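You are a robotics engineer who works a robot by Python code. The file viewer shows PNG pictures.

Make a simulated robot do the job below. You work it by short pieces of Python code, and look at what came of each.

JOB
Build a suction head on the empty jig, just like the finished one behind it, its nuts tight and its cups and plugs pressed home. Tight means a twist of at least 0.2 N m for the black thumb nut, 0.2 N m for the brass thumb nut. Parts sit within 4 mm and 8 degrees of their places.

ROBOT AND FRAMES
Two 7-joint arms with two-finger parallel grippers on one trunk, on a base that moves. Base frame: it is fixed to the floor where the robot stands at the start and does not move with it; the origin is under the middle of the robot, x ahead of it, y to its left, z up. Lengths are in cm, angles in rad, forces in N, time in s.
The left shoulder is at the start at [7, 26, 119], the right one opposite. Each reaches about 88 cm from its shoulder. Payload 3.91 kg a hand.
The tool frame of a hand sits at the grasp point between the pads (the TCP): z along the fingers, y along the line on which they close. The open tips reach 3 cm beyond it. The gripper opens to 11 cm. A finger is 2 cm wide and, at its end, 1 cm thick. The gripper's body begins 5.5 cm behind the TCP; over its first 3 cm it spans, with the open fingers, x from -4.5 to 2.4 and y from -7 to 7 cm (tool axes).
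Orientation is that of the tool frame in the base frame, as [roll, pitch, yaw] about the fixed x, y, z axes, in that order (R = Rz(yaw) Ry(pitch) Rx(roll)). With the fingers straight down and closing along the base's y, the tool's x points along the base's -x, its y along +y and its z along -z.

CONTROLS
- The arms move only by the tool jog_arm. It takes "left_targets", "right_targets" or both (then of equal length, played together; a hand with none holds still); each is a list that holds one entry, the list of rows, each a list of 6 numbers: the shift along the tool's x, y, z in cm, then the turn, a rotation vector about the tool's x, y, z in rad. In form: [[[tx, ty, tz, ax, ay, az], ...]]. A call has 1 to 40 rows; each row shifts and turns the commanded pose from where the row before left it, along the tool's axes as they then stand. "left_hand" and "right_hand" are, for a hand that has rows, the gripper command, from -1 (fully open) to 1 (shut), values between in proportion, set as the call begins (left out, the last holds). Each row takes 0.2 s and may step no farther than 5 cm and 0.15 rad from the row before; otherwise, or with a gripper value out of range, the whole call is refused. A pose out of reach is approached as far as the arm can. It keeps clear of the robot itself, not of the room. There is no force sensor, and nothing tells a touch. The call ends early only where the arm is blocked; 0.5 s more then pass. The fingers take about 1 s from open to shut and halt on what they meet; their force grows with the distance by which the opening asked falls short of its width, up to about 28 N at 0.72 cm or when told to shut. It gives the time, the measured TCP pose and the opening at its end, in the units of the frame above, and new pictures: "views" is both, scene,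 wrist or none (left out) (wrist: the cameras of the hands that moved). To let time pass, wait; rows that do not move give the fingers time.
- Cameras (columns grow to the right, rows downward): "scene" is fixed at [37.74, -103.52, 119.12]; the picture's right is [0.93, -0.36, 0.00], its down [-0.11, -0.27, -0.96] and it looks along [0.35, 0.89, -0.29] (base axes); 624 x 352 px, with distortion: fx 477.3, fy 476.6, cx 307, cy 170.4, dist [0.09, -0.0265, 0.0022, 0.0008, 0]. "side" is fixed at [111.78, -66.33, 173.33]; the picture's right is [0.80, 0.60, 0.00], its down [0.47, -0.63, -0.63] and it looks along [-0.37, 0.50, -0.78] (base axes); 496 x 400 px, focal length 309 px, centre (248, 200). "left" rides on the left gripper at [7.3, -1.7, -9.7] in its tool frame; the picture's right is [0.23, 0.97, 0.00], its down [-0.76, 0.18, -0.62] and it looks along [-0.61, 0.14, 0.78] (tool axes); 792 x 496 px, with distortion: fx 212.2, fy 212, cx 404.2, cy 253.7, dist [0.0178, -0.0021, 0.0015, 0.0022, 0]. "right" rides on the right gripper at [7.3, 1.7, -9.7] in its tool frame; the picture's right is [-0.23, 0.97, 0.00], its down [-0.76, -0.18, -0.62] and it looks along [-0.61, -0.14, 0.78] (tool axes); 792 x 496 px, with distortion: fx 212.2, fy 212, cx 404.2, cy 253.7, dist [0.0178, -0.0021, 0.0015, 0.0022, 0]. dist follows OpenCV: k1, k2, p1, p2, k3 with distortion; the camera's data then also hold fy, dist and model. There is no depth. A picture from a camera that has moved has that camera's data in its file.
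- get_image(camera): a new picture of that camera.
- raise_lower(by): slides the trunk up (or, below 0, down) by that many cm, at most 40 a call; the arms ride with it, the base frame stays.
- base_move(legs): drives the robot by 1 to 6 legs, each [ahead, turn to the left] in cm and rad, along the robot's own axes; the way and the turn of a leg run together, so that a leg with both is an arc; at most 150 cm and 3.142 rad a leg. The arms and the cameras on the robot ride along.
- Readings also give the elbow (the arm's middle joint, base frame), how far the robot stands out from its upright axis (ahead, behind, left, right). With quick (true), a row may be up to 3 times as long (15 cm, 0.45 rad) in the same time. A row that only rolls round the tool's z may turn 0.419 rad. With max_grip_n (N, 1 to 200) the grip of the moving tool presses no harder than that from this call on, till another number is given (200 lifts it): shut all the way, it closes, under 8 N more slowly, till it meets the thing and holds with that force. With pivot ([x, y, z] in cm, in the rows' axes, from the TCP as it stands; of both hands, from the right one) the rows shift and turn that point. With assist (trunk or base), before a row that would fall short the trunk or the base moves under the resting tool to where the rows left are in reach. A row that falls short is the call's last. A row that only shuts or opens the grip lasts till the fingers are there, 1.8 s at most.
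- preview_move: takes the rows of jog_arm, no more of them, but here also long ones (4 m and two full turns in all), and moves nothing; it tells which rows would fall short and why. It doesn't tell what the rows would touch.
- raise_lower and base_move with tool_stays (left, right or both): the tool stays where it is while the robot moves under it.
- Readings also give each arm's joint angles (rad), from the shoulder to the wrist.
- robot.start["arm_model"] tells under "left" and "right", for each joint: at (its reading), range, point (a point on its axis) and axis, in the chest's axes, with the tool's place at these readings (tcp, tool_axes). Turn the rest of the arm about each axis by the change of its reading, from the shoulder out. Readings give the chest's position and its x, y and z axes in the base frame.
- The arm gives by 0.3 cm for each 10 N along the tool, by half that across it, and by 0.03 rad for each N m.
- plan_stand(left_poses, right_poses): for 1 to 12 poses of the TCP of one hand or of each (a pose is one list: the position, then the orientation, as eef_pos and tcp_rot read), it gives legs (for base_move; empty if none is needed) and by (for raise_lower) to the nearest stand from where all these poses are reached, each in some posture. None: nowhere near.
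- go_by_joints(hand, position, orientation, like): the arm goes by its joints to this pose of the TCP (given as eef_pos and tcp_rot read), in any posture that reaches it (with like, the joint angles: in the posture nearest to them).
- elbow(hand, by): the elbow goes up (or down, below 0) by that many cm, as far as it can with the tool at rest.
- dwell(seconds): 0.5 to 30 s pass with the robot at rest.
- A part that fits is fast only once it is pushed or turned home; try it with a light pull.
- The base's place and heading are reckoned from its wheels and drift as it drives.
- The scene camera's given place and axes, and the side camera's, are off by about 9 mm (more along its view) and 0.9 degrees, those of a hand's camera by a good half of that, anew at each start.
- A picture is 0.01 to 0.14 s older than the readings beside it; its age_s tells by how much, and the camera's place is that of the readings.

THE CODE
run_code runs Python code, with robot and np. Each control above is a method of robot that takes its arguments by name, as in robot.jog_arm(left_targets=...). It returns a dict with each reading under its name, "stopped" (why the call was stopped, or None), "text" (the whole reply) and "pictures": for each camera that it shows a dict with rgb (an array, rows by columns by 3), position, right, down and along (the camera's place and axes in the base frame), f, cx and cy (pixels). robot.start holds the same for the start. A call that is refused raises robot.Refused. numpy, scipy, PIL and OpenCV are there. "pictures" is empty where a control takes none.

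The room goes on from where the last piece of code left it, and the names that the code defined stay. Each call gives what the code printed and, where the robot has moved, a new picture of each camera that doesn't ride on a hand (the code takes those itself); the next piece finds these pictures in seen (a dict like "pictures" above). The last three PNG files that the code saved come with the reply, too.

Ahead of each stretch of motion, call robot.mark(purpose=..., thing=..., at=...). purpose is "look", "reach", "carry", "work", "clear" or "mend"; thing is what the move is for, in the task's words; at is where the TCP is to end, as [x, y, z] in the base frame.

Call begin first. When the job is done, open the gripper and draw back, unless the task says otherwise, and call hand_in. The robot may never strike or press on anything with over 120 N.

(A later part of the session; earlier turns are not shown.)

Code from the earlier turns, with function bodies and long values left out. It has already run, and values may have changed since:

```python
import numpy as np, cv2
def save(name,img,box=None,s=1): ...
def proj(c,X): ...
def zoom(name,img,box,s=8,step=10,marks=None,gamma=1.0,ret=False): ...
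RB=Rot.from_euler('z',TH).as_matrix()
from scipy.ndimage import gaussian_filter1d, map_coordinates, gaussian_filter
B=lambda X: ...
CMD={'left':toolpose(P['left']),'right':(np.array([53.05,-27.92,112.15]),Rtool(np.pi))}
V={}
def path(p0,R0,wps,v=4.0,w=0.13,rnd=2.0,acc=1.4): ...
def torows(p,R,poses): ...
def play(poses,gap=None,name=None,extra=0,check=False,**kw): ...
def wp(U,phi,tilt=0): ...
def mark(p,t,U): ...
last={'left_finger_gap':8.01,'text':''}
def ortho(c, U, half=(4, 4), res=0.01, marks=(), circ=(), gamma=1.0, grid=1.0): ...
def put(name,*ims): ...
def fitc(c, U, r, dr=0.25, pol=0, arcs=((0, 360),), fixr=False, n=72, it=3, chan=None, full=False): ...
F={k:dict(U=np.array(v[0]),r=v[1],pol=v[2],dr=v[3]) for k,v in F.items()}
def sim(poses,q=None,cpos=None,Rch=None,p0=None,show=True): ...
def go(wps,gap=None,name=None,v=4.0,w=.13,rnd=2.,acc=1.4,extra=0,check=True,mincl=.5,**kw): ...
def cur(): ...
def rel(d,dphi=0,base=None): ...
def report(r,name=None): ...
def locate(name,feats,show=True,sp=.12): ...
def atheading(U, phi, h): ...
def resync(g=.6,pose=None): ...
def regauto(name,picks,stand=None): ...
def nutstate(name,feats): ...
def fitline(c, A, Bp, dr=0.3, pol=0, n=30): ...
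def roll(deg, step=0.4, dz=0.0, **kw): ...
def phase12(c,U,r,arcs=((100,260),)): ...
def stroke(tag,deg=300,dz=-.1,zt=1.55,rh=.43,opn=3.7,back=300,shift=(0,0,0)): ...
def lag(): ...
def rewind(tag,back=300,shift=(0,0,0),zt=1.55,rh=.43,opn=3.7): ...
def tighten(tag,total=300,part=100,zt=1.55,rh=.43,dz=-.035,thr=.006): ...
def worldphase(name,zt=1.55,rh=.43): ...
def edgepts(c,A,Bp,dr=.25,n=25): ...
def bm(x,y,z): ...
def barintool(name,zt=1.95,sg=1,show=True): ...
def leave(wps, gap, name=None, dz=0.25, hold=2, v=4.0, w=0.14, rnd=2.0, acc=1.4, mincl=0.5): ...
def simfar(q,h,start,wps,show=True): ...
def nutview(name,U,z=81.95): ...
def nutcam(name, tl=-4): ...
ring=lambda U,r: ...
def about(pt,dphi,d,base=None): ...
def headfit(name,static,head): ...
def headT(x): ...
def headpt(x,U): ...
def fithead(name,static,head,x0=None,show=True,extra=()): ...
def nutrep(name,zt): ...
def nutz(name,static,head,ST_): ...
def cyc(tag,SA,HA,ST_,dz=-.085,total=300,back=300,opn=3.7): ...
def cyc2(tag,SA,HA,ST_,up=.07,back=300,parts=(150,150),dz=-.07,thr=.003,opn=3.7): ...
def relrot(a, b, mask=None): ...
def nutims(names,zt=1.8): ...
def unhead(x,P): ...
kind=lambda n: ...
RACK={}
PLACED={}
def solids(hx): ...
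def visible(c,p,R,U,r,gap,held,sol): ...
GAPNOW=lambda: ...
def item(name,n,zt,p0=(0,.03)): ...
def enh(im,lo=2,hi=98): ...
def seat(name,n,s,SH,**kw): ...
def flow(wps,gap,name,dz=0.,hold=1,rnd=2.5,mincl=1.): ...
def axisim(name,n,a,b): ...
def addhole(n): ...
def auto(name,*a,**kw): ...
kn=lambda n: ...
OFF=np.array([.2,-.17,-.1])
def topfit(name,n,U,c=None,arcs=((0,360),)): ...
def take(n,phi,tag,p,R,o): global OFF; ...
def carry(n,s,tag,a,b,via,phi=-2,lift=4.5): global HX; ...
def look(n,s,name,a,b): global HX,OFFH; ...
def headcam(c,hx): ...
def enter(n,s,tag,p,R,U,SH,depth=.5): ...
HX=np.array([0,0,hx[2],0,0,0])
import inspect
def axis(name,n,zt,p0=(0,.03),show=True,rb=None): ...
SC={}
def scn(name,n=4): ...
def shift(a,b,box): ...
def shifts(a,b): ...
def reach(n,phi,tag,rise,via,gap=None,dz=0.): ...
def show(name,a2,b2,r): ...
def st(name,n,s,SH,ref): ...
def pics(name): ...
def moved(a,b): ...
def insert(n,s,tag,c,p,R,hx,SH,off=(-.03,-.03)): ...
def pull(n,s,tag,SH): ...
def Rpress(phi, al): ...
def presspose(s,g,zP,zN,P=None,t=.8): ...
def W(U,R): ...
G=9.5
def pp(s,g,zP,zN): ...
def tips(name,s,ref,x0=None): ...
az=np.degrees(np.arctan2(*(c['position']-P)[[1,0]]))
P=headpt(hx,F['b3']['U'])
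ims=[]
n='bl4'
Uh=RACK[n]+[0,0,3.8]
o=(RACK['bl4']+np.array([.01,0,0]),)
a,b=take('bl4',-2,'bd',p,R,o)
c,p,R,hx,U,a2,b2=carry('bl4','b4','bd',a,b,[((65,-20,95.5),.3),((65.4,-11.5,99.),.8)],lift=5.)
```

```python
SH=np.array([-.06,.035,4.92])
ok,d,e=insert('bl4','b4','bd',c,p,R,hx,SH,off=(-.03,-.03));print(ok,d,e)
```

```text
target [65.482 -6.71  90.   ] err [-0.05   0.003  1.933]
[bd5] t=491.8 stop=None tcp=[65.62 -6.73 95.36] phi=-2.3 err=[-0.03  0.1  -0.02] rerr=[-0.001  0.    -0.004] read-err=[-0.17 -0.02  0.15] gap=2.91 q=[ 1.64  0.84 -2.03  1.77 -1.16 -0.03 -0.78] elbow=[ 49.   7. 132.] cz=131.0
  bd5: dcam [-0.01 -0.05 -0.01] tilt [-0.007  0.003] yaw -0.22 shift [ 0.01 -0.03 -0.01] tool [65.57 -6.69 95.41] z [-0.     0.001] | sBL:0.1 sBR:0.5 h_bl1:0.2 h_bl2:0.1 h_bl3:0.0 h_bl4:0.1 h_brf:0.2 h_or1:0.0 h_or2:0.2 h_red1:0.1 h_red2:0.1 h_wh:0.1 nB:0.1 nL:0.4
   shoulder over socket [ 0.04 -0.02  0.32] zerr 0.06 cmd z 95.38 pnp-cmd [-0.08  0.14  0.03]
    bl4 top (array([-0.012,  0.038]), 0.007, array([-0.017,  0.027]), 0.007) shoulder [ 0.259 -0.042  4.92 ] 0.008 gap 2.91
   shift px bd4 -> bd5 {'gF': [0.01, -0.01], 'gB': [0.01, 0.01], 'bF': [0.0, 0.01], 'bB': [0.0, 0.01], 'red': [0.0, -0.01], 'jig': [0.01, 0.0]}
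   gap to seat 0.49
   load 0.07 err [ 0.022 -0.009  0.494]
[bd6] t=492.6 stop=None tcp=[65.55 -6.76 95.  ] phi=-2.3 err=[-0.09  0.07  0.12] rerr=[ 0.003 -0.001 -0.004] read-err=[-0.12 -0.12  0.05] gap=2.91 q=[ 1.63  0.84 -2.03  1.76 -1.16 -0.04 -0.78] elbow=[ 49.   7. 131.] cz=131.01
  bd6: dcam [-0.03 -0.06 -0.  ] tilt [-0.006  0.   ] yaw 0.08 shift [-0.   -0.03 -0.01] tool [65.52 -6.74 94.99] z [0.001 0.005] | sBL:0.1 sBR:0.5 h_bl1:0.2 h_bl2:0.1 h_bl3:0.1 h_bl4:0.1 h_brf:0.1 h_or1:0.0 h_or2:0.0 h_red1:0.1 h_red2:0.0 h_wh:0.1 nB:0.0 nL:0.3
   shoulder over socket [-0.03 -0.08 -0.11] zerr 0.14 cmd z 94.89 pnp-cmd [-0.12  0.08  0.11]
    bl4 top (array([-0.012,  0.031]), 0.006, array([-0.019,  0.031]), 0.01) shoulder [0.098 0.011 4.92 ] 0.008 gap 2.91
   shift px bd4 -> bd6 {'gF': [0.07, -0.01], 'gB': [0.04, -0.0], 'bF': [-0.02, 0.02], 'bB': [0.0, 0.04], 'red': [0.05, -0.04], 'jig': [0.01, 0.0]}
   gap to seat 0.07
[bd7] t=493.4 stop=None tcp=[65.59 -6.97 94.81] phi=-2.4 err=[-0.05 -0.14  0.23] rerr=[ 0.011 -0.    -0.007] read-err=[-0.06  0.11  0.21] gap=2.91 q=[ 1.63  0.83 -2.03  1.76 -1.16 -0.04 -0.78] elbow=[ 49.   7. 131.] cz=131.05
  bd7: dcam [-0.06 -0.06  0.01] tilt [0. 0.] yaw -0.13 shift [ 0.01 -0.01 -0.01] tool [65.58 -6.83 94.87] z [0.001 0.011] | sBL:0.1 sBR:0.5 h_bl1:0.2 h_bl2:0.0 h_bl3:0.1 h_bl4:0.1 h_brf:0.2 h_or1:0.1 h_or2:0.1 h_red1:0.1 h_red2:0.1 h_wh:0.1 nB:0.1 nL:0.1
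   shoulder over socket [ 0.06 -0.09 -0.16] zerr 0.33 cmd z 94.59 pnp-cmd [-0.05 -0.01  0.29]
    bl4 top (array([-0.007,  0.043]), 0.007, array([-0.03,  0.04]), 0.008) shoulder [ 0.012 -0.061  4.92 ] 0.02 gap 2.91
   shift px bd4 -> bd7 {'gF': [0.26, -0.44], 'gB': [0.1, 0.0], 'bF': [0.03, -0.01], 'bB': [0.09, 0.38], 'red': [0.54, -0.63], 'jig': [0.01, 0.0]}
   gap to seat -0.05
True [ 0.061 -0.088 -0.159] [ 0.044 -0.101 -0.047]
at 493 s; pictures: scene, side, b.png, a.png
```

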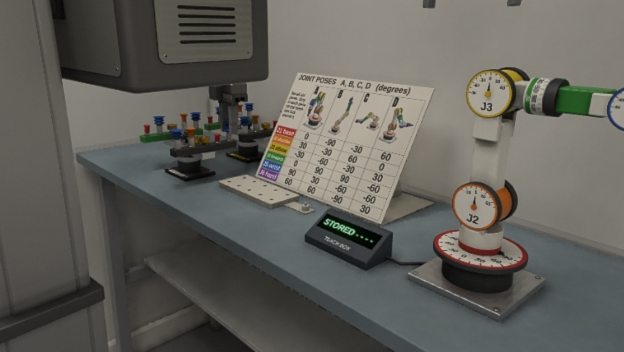

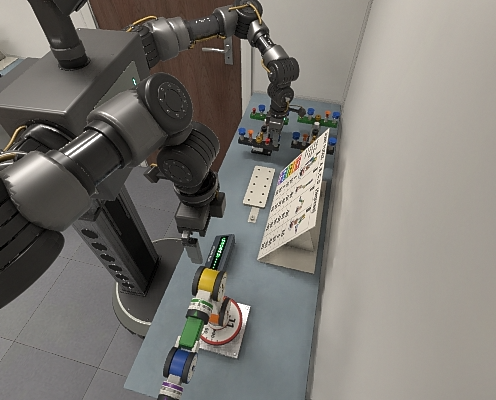

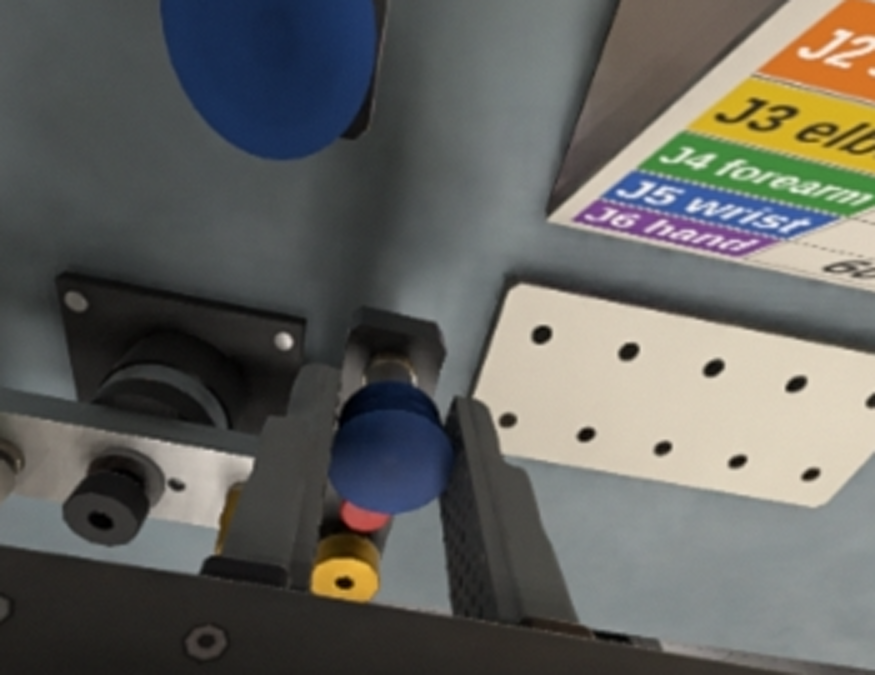

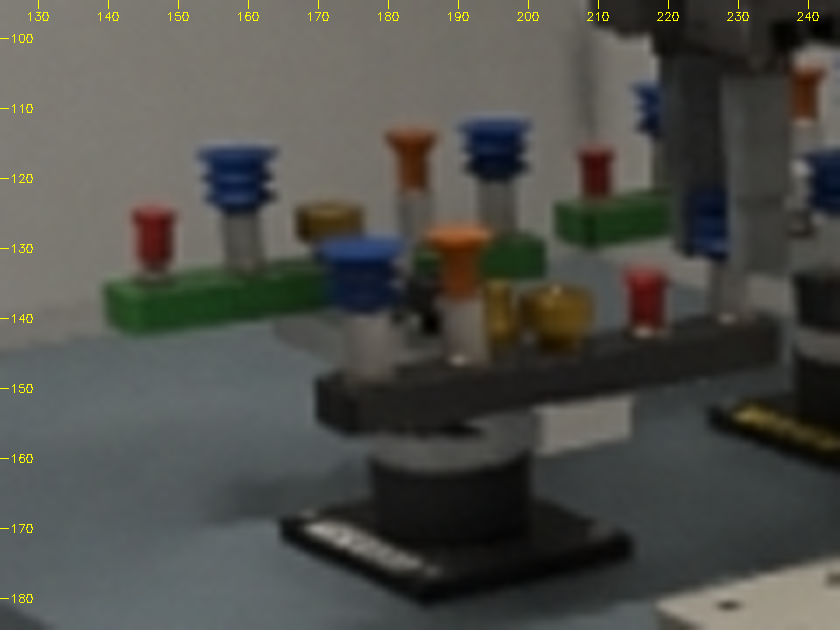

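```python
d8,lg=pull('bl4','b4','bd',SH)
if d8[2]<d[2]+.1 and lg>.08:
    PLACED['b4']=('bl4',94.39)
    G=10.9;PP=headpt(HX,F['g1']['U'])[:2]
    Uh,Rh,eP,eN=presspose('g1',G,93.7,91.85,P=PP);o_=np.array([.05,-.14,.02])
    mark('reach','red plug',Uh-[0,0,1.])
    p0=rel([0,0,-.3]);ps=[p0]*3+path(*p0,[rel([0,0,5.2]),W(Uh+o_+[0,0,5.3],Rh),W(Uh+o_,Rh)],4.,.14,1.6,1.4)
    ok,mn,q=sim(ps)
    for a_,b_ in ps: print((B(a_)+RB.T@b_@eP).round(1),(B(a_)+RB.T@b_@eN).round(1))
    print(robot.preview_move(left_targets=[torows(*CMD['left'],ps)])['text'][:300])
else: pics('bd8')
```

```text
[bd8] t=494.3 stop=None tcp=[65.59 -6.82 95.12] phi=-2.3 err=[-0.05  0.   -0.03] rerr=[-0.002  0.001 -0.005] read-err=[-0.15  0.19 -0.02] gap=2.91 q=[ 1.63  0.84 -2.02  1.77 -1.16 -0.04 -0.78] elbow=[ 49.   7. 131.] cz=130.94
  bd8: dcam [ 0.   -0.06  0.04] tilt [-0.011  0.001] yaw -0.02 shift [ 0.   -0.03 -0.01] tool [65.53 -6.69 95.04] z [ 0.001 -0.   ] | sBL:0.1 sBR:0.5 h_bl1:0.1 h_bl2:0.1 h_bl3:0.0 h_bl4:0.0 h_brf:0.1 h_or1:0.1 h_or2:0.1 h_red1:0.2 h_red2:0.0 h_wh:0.2 nB:0.1 nL:0.4
   shoulder over socket [-0.01 -0.07 -0.11] zerr -0.03 cmd z 95.14 pnp-cmd [-0.11  0.13 -0.1 ]
    bl4 top (array([-0.013,  0.031]), 0.006, array([-0.02 ,  0.029]), 0.009) shoulder [0.095 0.015 4.92 ] 0.007 gap 2.91
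   shift px bd4 -> bd8 {'gF': [0.05, 0.02], 'gB': [0.02, 0.0], 'bF': [-0.06, -0.01], 'bB': [-0.18, -0.19], 'red': [0.04, 0.07], 'jig': [0.0, 0.0]}
   gap to seat 0.12
   pull lag 0.1 hand rose 0.17
sim ok clear toy,card,back,side [60.4  8.4 16.4 25.7] q [ 1.69  1.15 -2.1   1.85 -1.31 -0.11 -0.31] elbow [ 39.  14. 132.] limit margin [1.15 1.24 0.47 0.6  0.03 1.9  2.22] dq 0.06
[65.8 -1.4 91.9] [ 65.4 -13.1  91.9]
[65.8 -1.4 91.9] [ 65.4 -13.1  91.9]
[65.8 -1.4 91.9] [ 65.4 -13.1  91.9]
[65.8 -1.4 92.8] [ 65.4 -13.1  92.8]
[65.8 -1.4 94.9] [ 65.4 -13.1  94.9]
[65.1 -0.7 97.4] [ 65.1 -12.4  97.3]
[62.6  1.7 97.8] [64.  -9.9 97.3]
[60.  4. 98.] [62.9 -7.3 97.3]
[57.5  6.2 98.3] [61.7 -4.7 97.3]
[55.   8.4 98.6] [60.5 -1.9 97.2]
[52.5 10.4 98.9] [59.2  0.9 97.1]
[51.7 11.1 96.8] [58.7  1.9 94.9]
[51.7 11.1 94.6] [58.7  1.9 92.8]
[51.7 11.1 93.7] [58.7  1.9 91.9]
every row is in reach
at 494 s; pictures: scene, side
```

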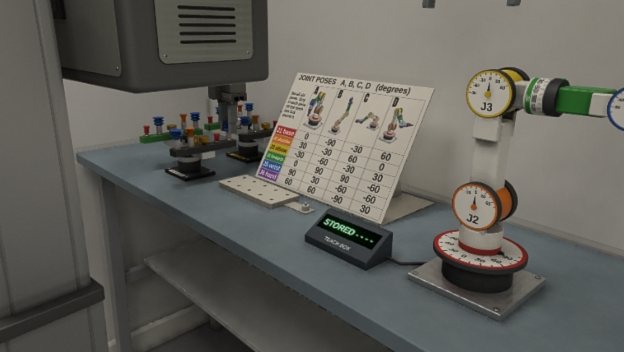

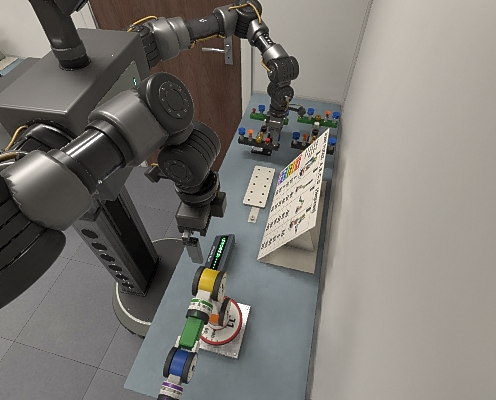

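```python
p0=rel([0,0,-.15]);ps=[p0]*3+path(*p0,[rel([0,0,5.]),W(Uh+o_+[0,0,4.9],Rh),W(Uh+o_,Rh)],4.,.14,1.6,1.3)
play(ps,G,'pb1',check=True)
c,p,R,hx=auto('pb1',stilt=.01)
g=GAPNOW();eP=np.array([0,.03-g/2,2.95]);eN=np.array([0,.03+g/2+.8,2.95])
print((p+R@eP).round(2),(p+R@eN).round(2),'pnp-cmd',(p-cur()[0]).round(2))
P=headpt(hx,F['g1']['U']);o=fitc(c,np.r_[P[:2],92.4],.775,.3,-1,chan=(1,-.5,-.5));print(P,o,c['position'])
scn('pb1');shifts('bd4','pb1')
save('b.png',V['pb1'],(200,60,650,350),2.6)
zoom('a.png',robot.get_image(camera='scene')['pictures']['scene'],(125,95,245,185),s=7)
```

```text
[pb1] t=497.5 stop=None tcp=[55.01  6.7  95.8 ] phi=37.3 err=[-0.23  0.24  0.02] rerr=[-0.002  0.001 -0.005] read-err=[ 0.07  0.01 -0.1 ] gap=10.89 q=[ 1.78  1.14 -2.2   1.86 -1.27 -0.09 -0.31] elbow=[ 39.  13. 132.] cz=130.53
  pb1: dcam [ 0.08 -0.1  -0.07] tilt [-0.004  0.001] yaw -0.37 shift [ 0.    0.01 -0.  ] tool [55.19  6.77 95.72] z [-0.095  0.126] | sBL:0.2 sBR:0.3 tFR:0.1 h_bl3:0.3 h_bl4:0.3 h_wh:0.2 nL:0.0
[51.68 11.4  93.66] [58.66  2.21 91.81] pnp-cmd [-0.06  0.31 -0.06]
[51.682 11.26  90.104] (array([51.846, 11.21 , 92.4  ]), np.float64(0.797), 0.02) [ 60.821  11.302 105.497]
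   shift px bd4 -> pb1 {'gF': [0.01, 0.02], 'gB': [0.0, 0.0], 'bF': [-0.08, 0.0], 'bB': [-0.14, -0.02], 'red': [0.02, -0.07], 'jig': [-0.0, 0.0]}
at 497 s; pictures: scene, side, b.png, a.png
```

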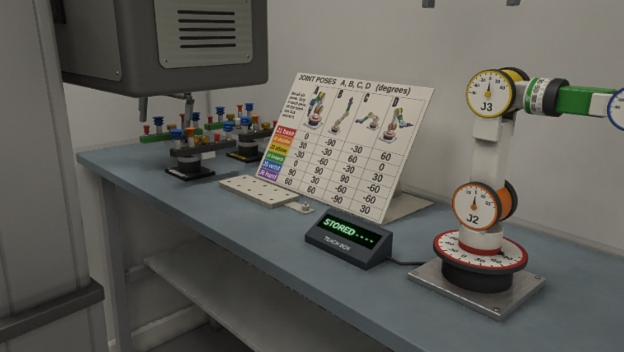

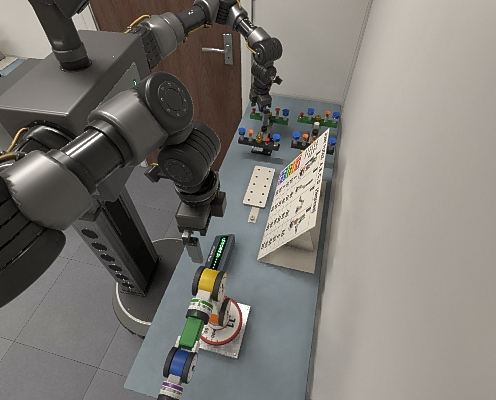

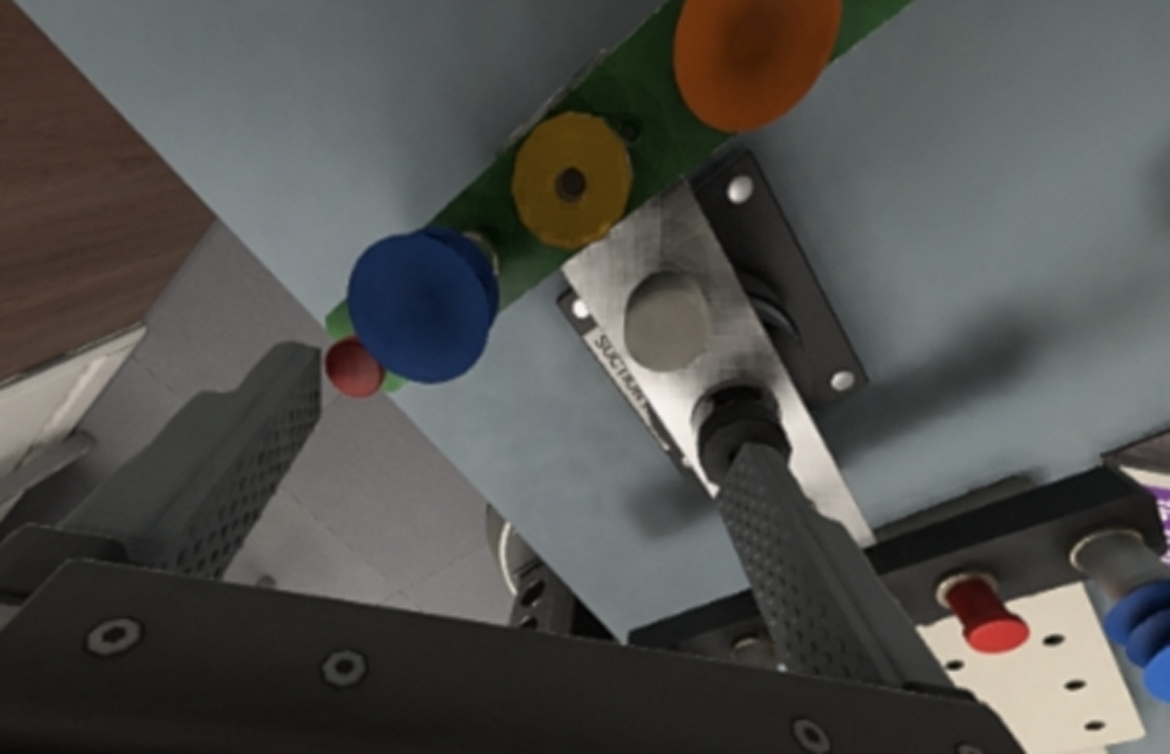

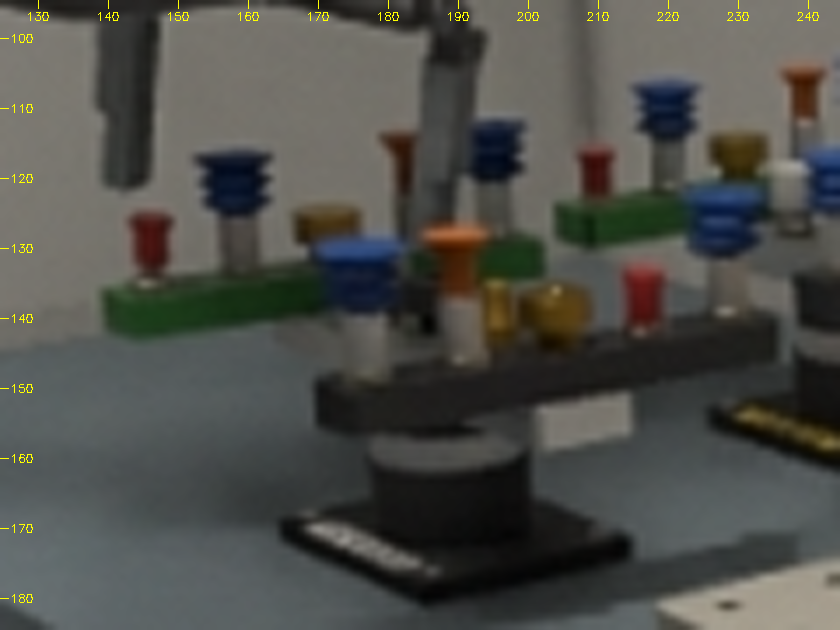

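```python
off=cur()[0]-p
Ucmd,Rcmd=cur();tipnow=p+R@eP;nom=presspose('g1',G,93.7,91.85,P=PP)
# command so that the measured plug-side edge lands on the plug's top
want=np.array([51.73,11.22]);tipcmd=(Ucmd-off+Rcmd@eP)[:2]
PP=want+(tipcmd-tipnow[:2]);print(PP,tipcmd,tipnow)
mark('work','red plug',presspose('g1',G,92.07,90.85,P=PP)[0])
A0=np.array([91.97,89.75]);A1=np.array([90.7,89.2])
ps=[pp('g1',G,*z) for z in [(93.4,91.5),(92.9,90.9),(92.4,90.3),A0]]+[pp('g1',G,*(A0+(A1-A0)*f)) for f in (.2,.44,.67,.86,1.)]
sim(ps)
play(ps,name='pb2',check=True)
c,p,R,hx=tips('pb2','g1','pb1')
```

```text
[51.702 11.198] [51.648 11.374] [51.677 11.396 93.659]
sim ok clear toy,card,back,side [61.8 21.7 27.1 26.1] q [ 1.7   1.13 -2.21  1.83 -1.18 -0.11 -0.33] elbow [ 40.  13. 131.] limit margin [1.2  1.43 0.35 0.65 0.2  1.89 2.67] dq 0.02
[pb2] t=499.5 stop=None tcp=[55.12  6.43 94.44] phi=37.5 err=[-0.14  0.1   1.45] rerr=[-0.009 -0.019 -0.002] read-err=[-0.18  0.01  0.02] gap=10.69 q=[ 1.73  1.17 -2.19  1.84 -1.2  -0.1  -0.35] elbow=[ 38.  14. 132.] cz=130.51
  pb2: dcam [ 0.03 -0.08 -0.03] tilt [-0.004  0.002] yaw -0.27 shift [ 0.  0. -0.] tool [55.11  6.49 94.43] z [-0.059  0.093] | sBL:0.1 sBR:0.3 tFR:0.1 h_bl4:0.3 h_wh:0.4 nL:0.0
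   plug tip [51.72 10.95 92.08] nut tip [58.67  1.89 90.82] over [-0.05 -0.16  1.39] [-0.04 -0.19  1.6 ] gap 10.69
   shift px pb1 -> pb2 {'gF': [0.01, 0.01], 'gB': [0.01, 0.05], 'bF': [0.02, 0.01], 'bB': [0.01, 0.01], 'red': [-0.06, 1.81], 'jig': [0.01, 0.01]}
at 500 s; pictures: scene, side, b.png, a.png
```

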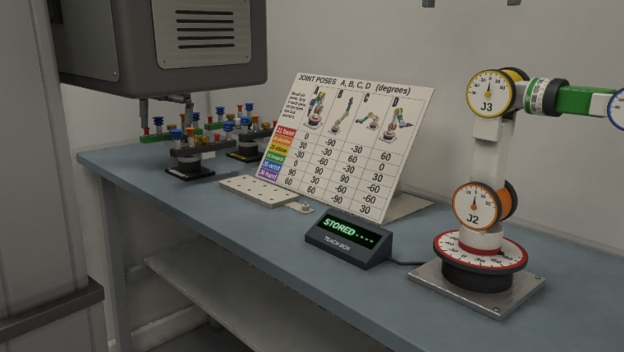

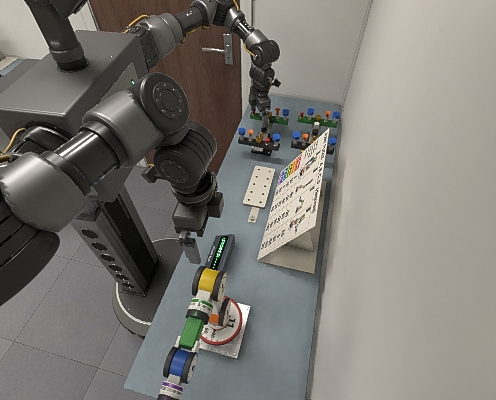

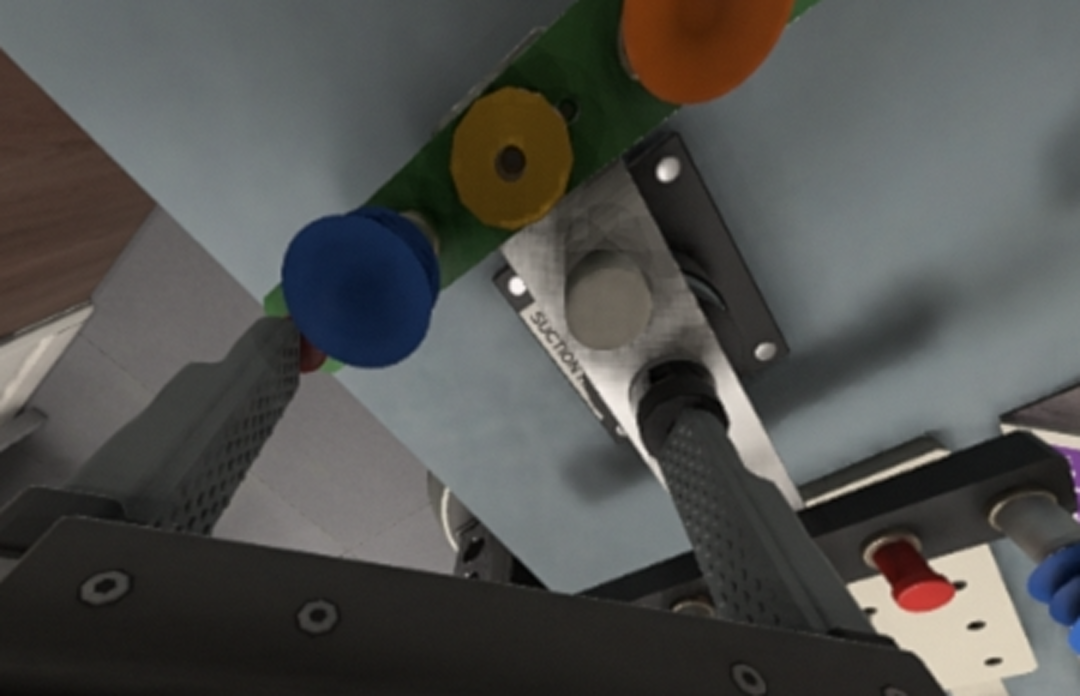

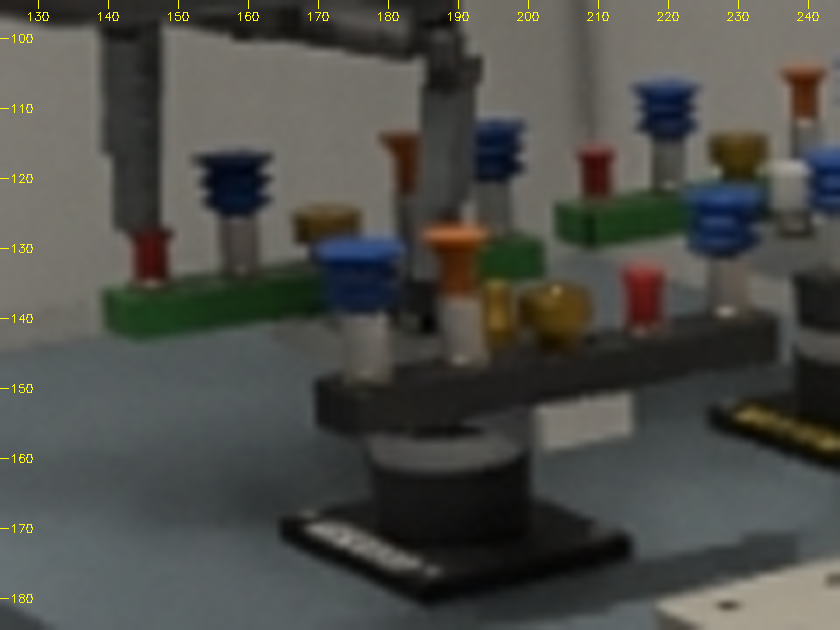

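```python
play([pp('g1',G,90.57,89.17),pp('g1',G,90.45,89.13)],name='pb3')
c,p,R,hx=tips('pb3','g1','pb2')
```

```text
[pb3] t=500.1 stop=None tcp=[54.96  6.55 94.4 ] phi=37.6 err=[-0.29  0.19  1.57] rerr=[-0.    -0.012  0.   ] read-err=[-0.04 -0.1   0.04] gap=10.74 q=[ 1.73  1.17 -2.19  1.84 -1.2  -0.11 -0.35] elbow=[ 38.  14. 131.] cz=130.47
  pb3: dcam [ 0.11 -0.05 -0.07] tilt [-0.005  0.002] yaw -0.26 shift [ 0.  0. -0.] tool [55.08  6.51 94.42] z [-0.055  0.091] | sBL:0.0 sBR:0.2 tFR:0.0 h_bl4:0.5 h_wh:0.4 nL:0.0
   plug tip [51.67 10.98 92.05] nut tip [58.68  1.89 90.83] over [-0.08 -0.15  1.61] [-0.07 -0.15  1.69] gap 10.74
   shift px pb2 -> pb3 {'gF': [0.01, 0.03], 'gB': [-0.02, -0.01], 'bF': [0.01, 0.01], 'bB': [0.0, 0.01], 'red': [-0.11, 0.16], 'jig': [0.01, 0.01]}
at 500 s; pictures: scene, side, b.png, a.png
```

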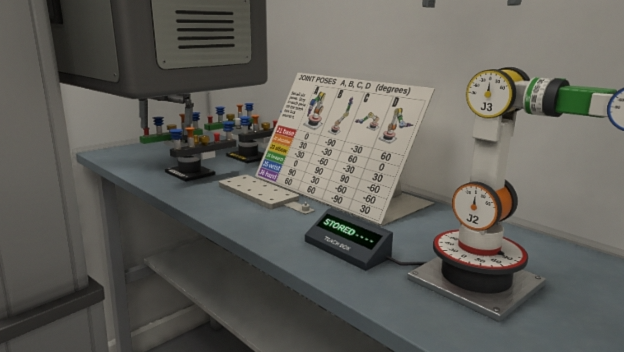

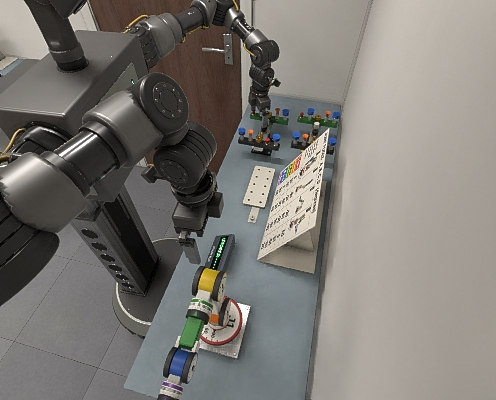

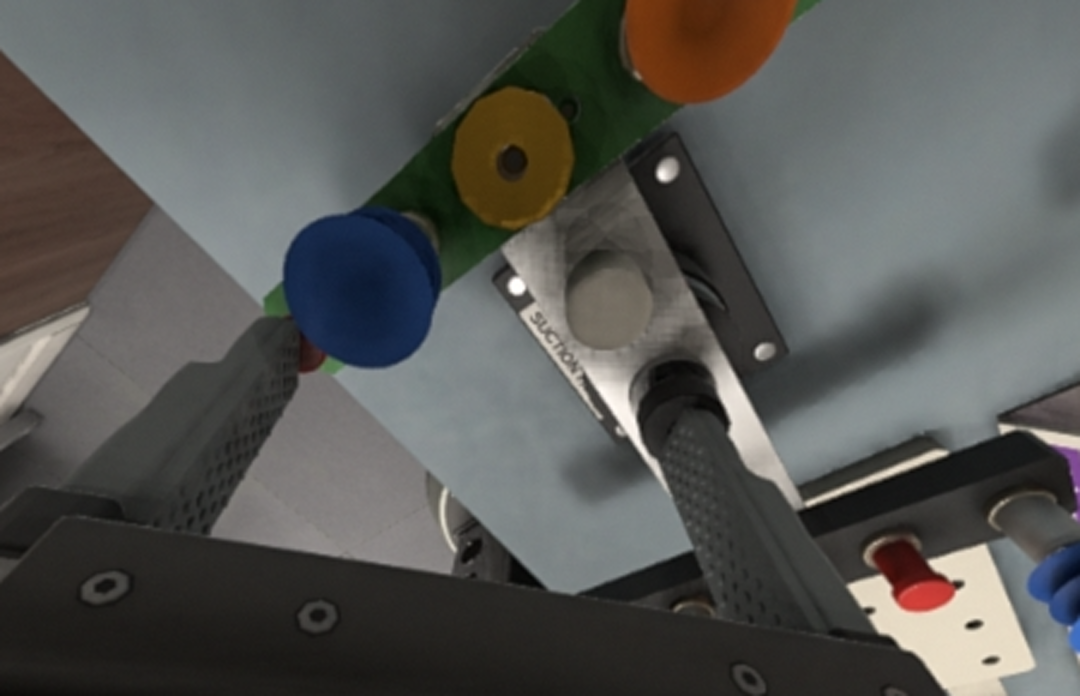

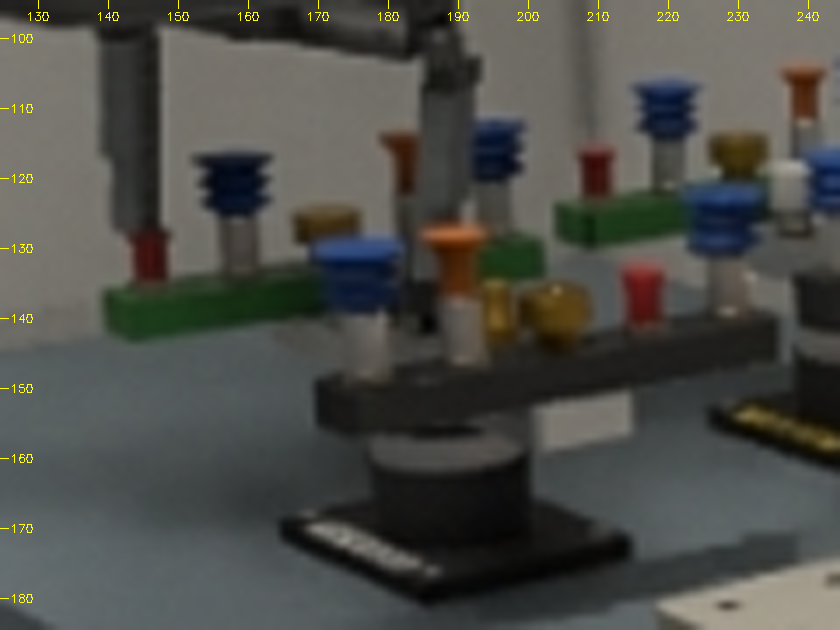

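```python
PLACED['g1']=('red2',92.02)
mark('clear','suction head',(54,4,103.5))
go([rel([0,0,7.]),wp((54,4,103.5),30)],name='fin1',rnd=1.5,w=.12,v=3.5,mincl=1.)
c,p,R,hx=auto('fin1',stilt=.02)
scn('fin1',8);shifts('pb1','fin1')
save('b.png',V['fin1'],(150,30,700,400),2.4)
zoom('a.png',dict(robot.get_image(camera='scene')['pictures']['scene'],rgb=SC['fin1'].clip(0,255).astype(np.uint8)),(130,90,300,185),s=8)
```

```text
sim ok clear toy,card,back,side [61.8 22.3 27.8 24.6] q [ 1.97  1.28 -2.11  2.03 -1.38  0.04 -0.4 ] elbow [ 34.  15. 134.] limit margin [1.   1.29 0.37 0.48 0.08 1.91 2.6 ] dq 0.08
[fin1] t=501.8 stop=None tcp=[ 53.88   4.13 103.58] phi=29.9 err=[-0.12  0.13  0.08] rerr=[ 0.004  0.    -0.001] read-err=[-0.04 -0.01  0.09] gap=10.87 q=[ 1.95  1.3  -2.06  2.06 -1.42  0.03 -0.39] elbow=[ 34.  15. 134.] cz=130.49
  fin1: dcam [ 0.11 -0.02 -0.06] tilt [0. 0.] yaw -0.46 shift [ 0.01  0.02 -0.01] tool [ 53.97   4.13 103.64] z [0.    0.006] | sFL:0.1 sFR:0.4 sBL:0.1 sBR:0.4 h_bl2:0.2 h_bl3:0.1 h_bl4:0.1 h_brf:0.2 h_or1:0.1 h_or2:0.2 h_red2:0.2 h_wh:0.1 nB:0.3 nR:0.3 nL:0.2
   shift px pb1 -> fin1 {'gF': [0.15, -0.01], 'gB': [0.01, 0.02], 'bF': [-0.02, 0.01], 'bB': [0.0, 0.02], 'red': [-0.07, 1.92], 'jig': [0.01, 0.01]}
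at 502 s; pictures: scene, side, b.png, a.png
```

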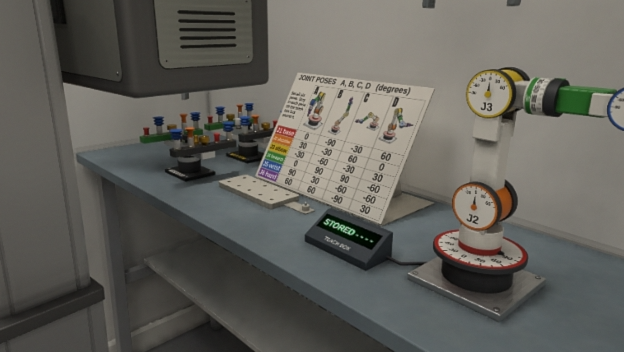

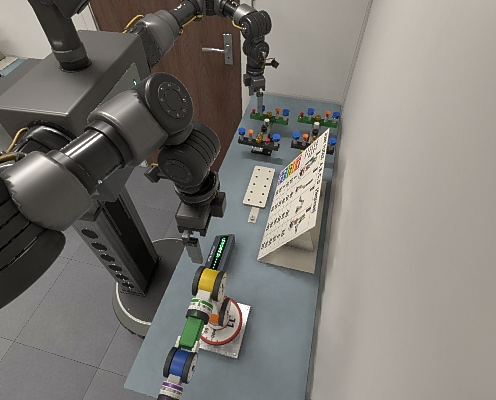

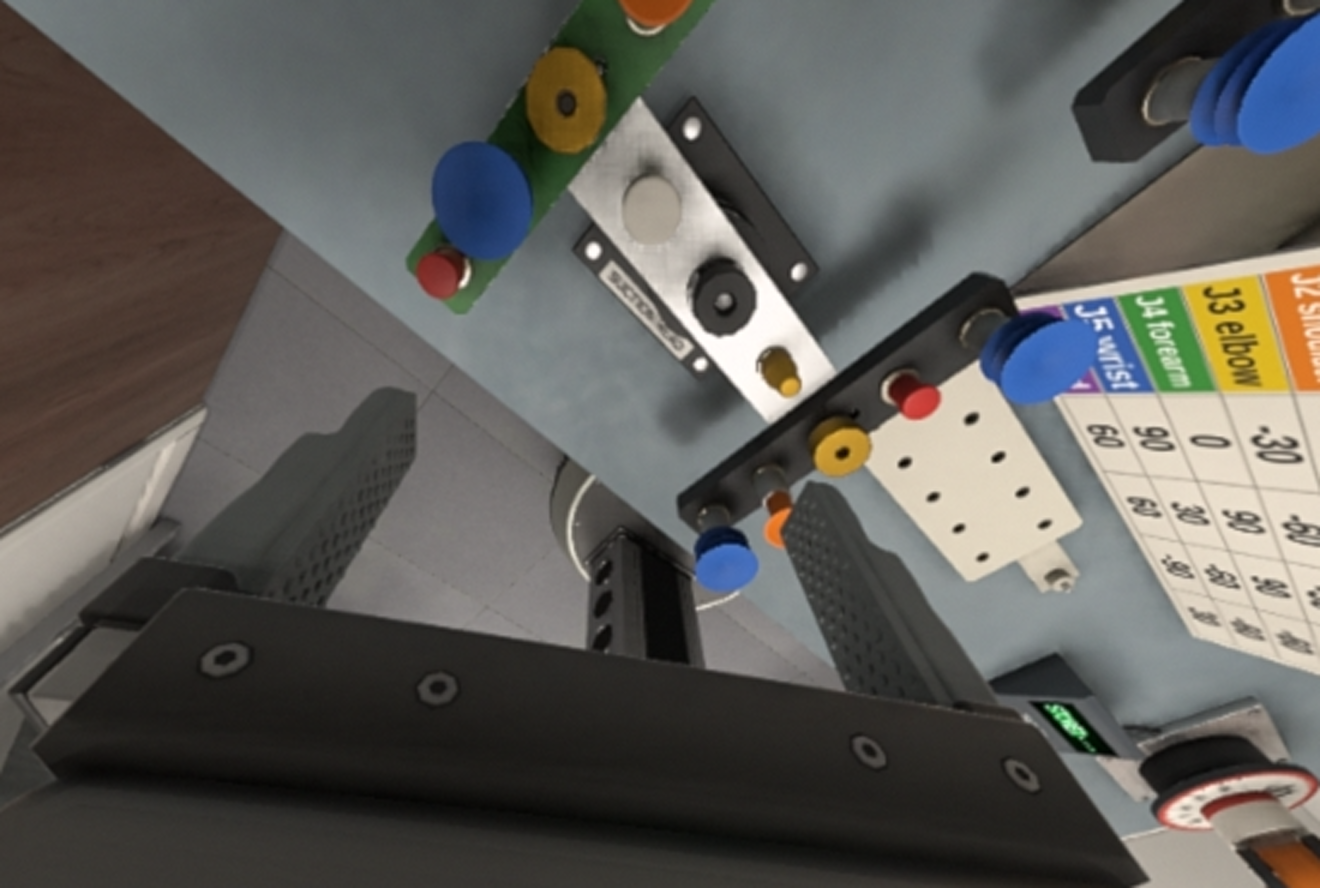

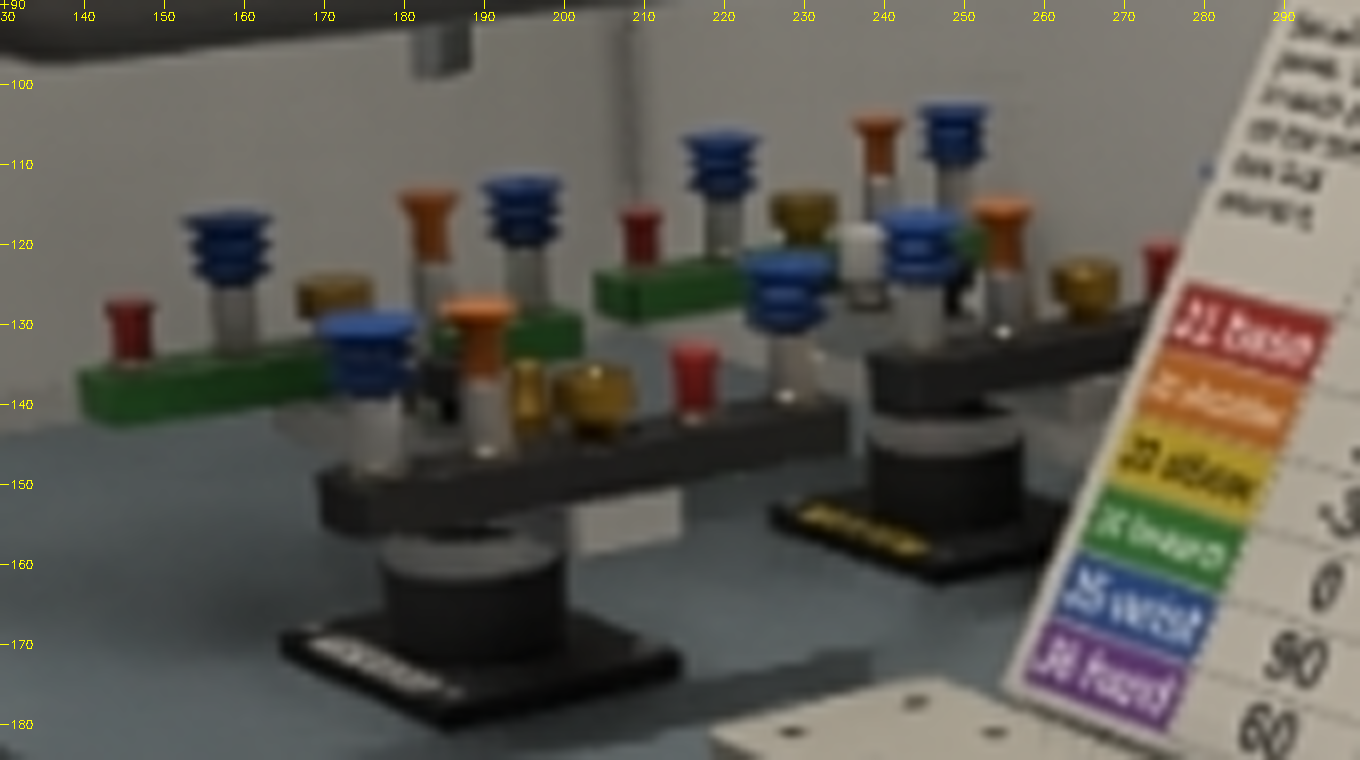

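```python
ims=[]
for s in ['g1','g2','g3','b1','b2','b3','b4']:
    n,zt=PLACED[s];K=kind(n);P=headpt(hx,F[s]['U']);o=c['position'];az=np.degrees(np.arctan2(*(o-P)[[1,0]]))
    try:
        r={'bl':1.53,'or':1.13,'re':.775}[n[:2]]
        t=fitc(c,np.r_[P[:2],zt],r,.25,-1,chan=(-1,0,1) if n[:2]=='bl' else K['chan'],arcs=((az+100,az+260),),fixr=True)
        v=(t[0]-o);lam=((P-o)[:2]@v[:2])/(v[:2]@v[:2]);X=o+lam*v
        print(s,n,'top z',X[2].round(2),'sample',zt,'side offset',np.linalg.norm((X-P)[:2]).round(2),'res',t[2])
    except Exception as e: print(s,e)
for s in ['g1','b3','b1','b4']:
    P=headpt(hx,F[s]['U']);ims.append(ortho(c,P,half=(1.8,1.8),res=.012,gamma=.75,circ=[(P,.85)]))
ims.append(ortho(c,np.array([71.4,-7.,90.12]),half=(1.8,1.8),res=.012,gamma=.75))
put('a.png',*ims)
sd=robot.get_image(camera='side')['pictures']['side'];save('b.png',sd,(225,90,350,235),7)
print(last['left_opening'] if 'left_opening' in last else GAPNOW(),{k:v for k,v in last.items() if k.startswith('right')})
```

```text
g1 red2 top z 91.86 sample 92.02 side offset 0.07 res 0.004
g2 bl2 top z 94.26 sample 94.39 side offset 0.02 res 0.014
g3 or1 top z 97.04 sample 94.37 side offset 0.06 res 0.01
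b1 bl3 top z 94.29 sample 94.39 side offset 0.02 res 0.011
b2 or2 top z 94.38 sample 94.37 side offset 0.0 res 0.02
b3 red1 top z 92.03 sample 92.02 side offset 0.05 res 0.006
b4 bl4 top z 94.4 sample 94.39 side offset 0.01 res 0.013
10.87 {'right_eef_pos': [85.14, -43.82, 124.36], 'right_tcp_rot': [3.139, -0.002, -2.661], 'right_finger_gap': 11.01, 'right_joint angles': [2.325, 0.754, -1.843, 2.21, -1.457, 0.588, 2.986], 'right_elbow': [84.64, -68.38, 150.16]}
at 502 s; pictures: a.png, b.png
```

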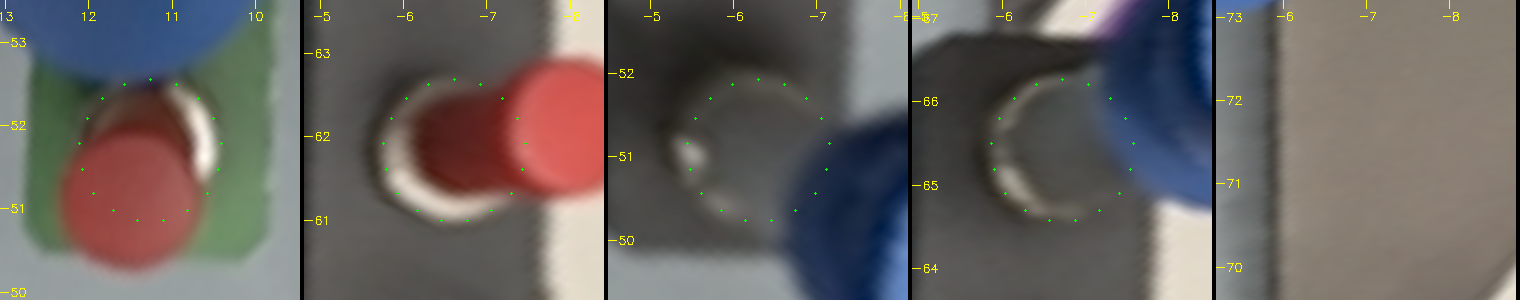

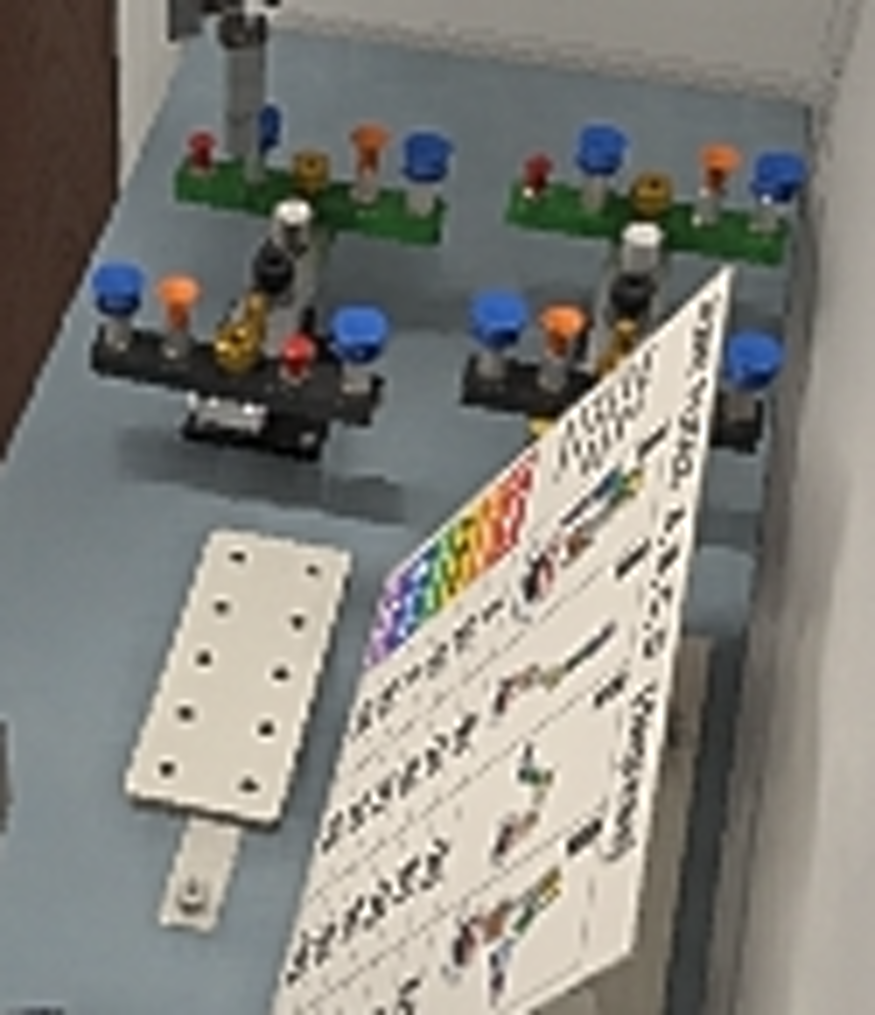

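```python
def facets(nm,key,z,r,chan,pol):
    cc,_,_,h=auto(nm,stilt=.02,show=False);U=headpt(h,F[key]['U']);U[2]=z
    return ortho(cc,U,half=(1.9,1.9),res=.01,gamma=.55,grid=10)
put('a.png',*[facets(nm,'nB',90.65,1.4,None,1) for nm in ('ba7','ob4','fin1')])
put('b.png',*[facets(nm,k,91.77,1.27,None,1) for nm,k in (('bc4','nR'),('fin1','nR'),('ba4','nL'),('fin1','nL'))])
```

```text
at 502 s; pictures: a.png, b.png
```

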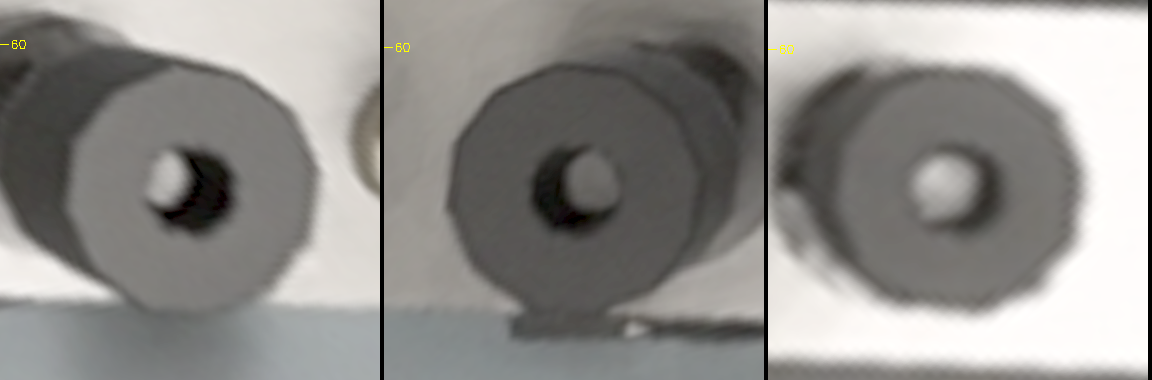

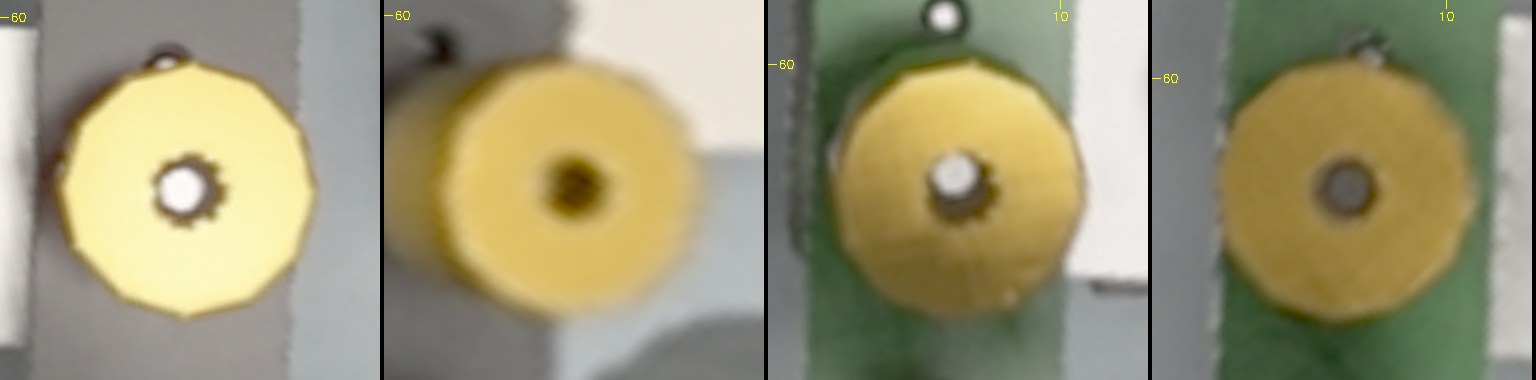

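```python
def phase(nm,key,z,r,arc=80):
    cc,_,_,h=auto(nm,stilt=.02,show=False);U=headpt(h,F[key]['U']);U[2]=z
    az=np.degrees(np.arctan2(*(U-cc['position'])[[1,0]]))
    ang=np.radians(np.arange(az-arc,az+arc,1.5));e=np.c_[np.cos(ang),np.sin(ang),0*ang];ds=np.linspace(-.2,.2,81)
    uv=proj(cc,(U+e[:,None]*(r+ds)[None,:,None]).reshape(-1,3));I=map_coordinates(cc['rgb'].mean(2),[uv[:,1],uv[:,0]],order=3).reshape(len(ang),-1)
    g=np.abs(gaussian_filter1d(I,3,axis=1,order=1))**2;rr=(g*ds).sum(1)/g.sum(1)
    A=np.c_[np.cos(12*ang),np.sin(12*ang),np.vander(ang-ang.mean(),4)];x=np.linalg.lstsq(A,rr,rcond=None)[0]
    return round(np.degrees(np.arctan2(x[1],x[0]))/12,1),round(np.hypot(x[0],x[1]),3)
for nm in ('ba4','ba7','ob4','ob7','rb4','bd4','bd8','fin1'): print(nm,phase(nm,'nB',90.65,1.22))
Ue=np.array([47.,-1.,110.]);ps=path(*CMD['left'],[wp(Ue,15)],4.,.12,2.,1.4);sim(ps)
print(robot.preview_move(left_targets=[torows(*CMD['left'],ps)])['text'][:200])
```

```text
ba4 (np.float64(6.9), np.float64(0.009))
ba7 (np.float64(7.5), np.float64(0.008))
ob4 (np.float64(7.2), np.float64(0.014))
ob7 (np.float64(7.9), np.float64(0.015))
rb4 (np.float64(8.8), np.float64(0.014))
bd4 (np.float64(8.6), np.float64(0.012))
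bd8 (np.float64(5.7), np.float64(0.016))
fin1 (np.float64(7.4), np.float64(0.018))
sim ok clear toy,card,back,side [61.7 27.  29.6 23.9] q [ 2.48  1.31 -2.38  2.46 -1.47  0.19 -0.32] elbow [ 30.  15. 138.] limit margin [0.49 1.24 0.19 0.06 0.   1.81 2.62] dq 0.18
every row is in reach
at 502 s; pictures: scene, side
```

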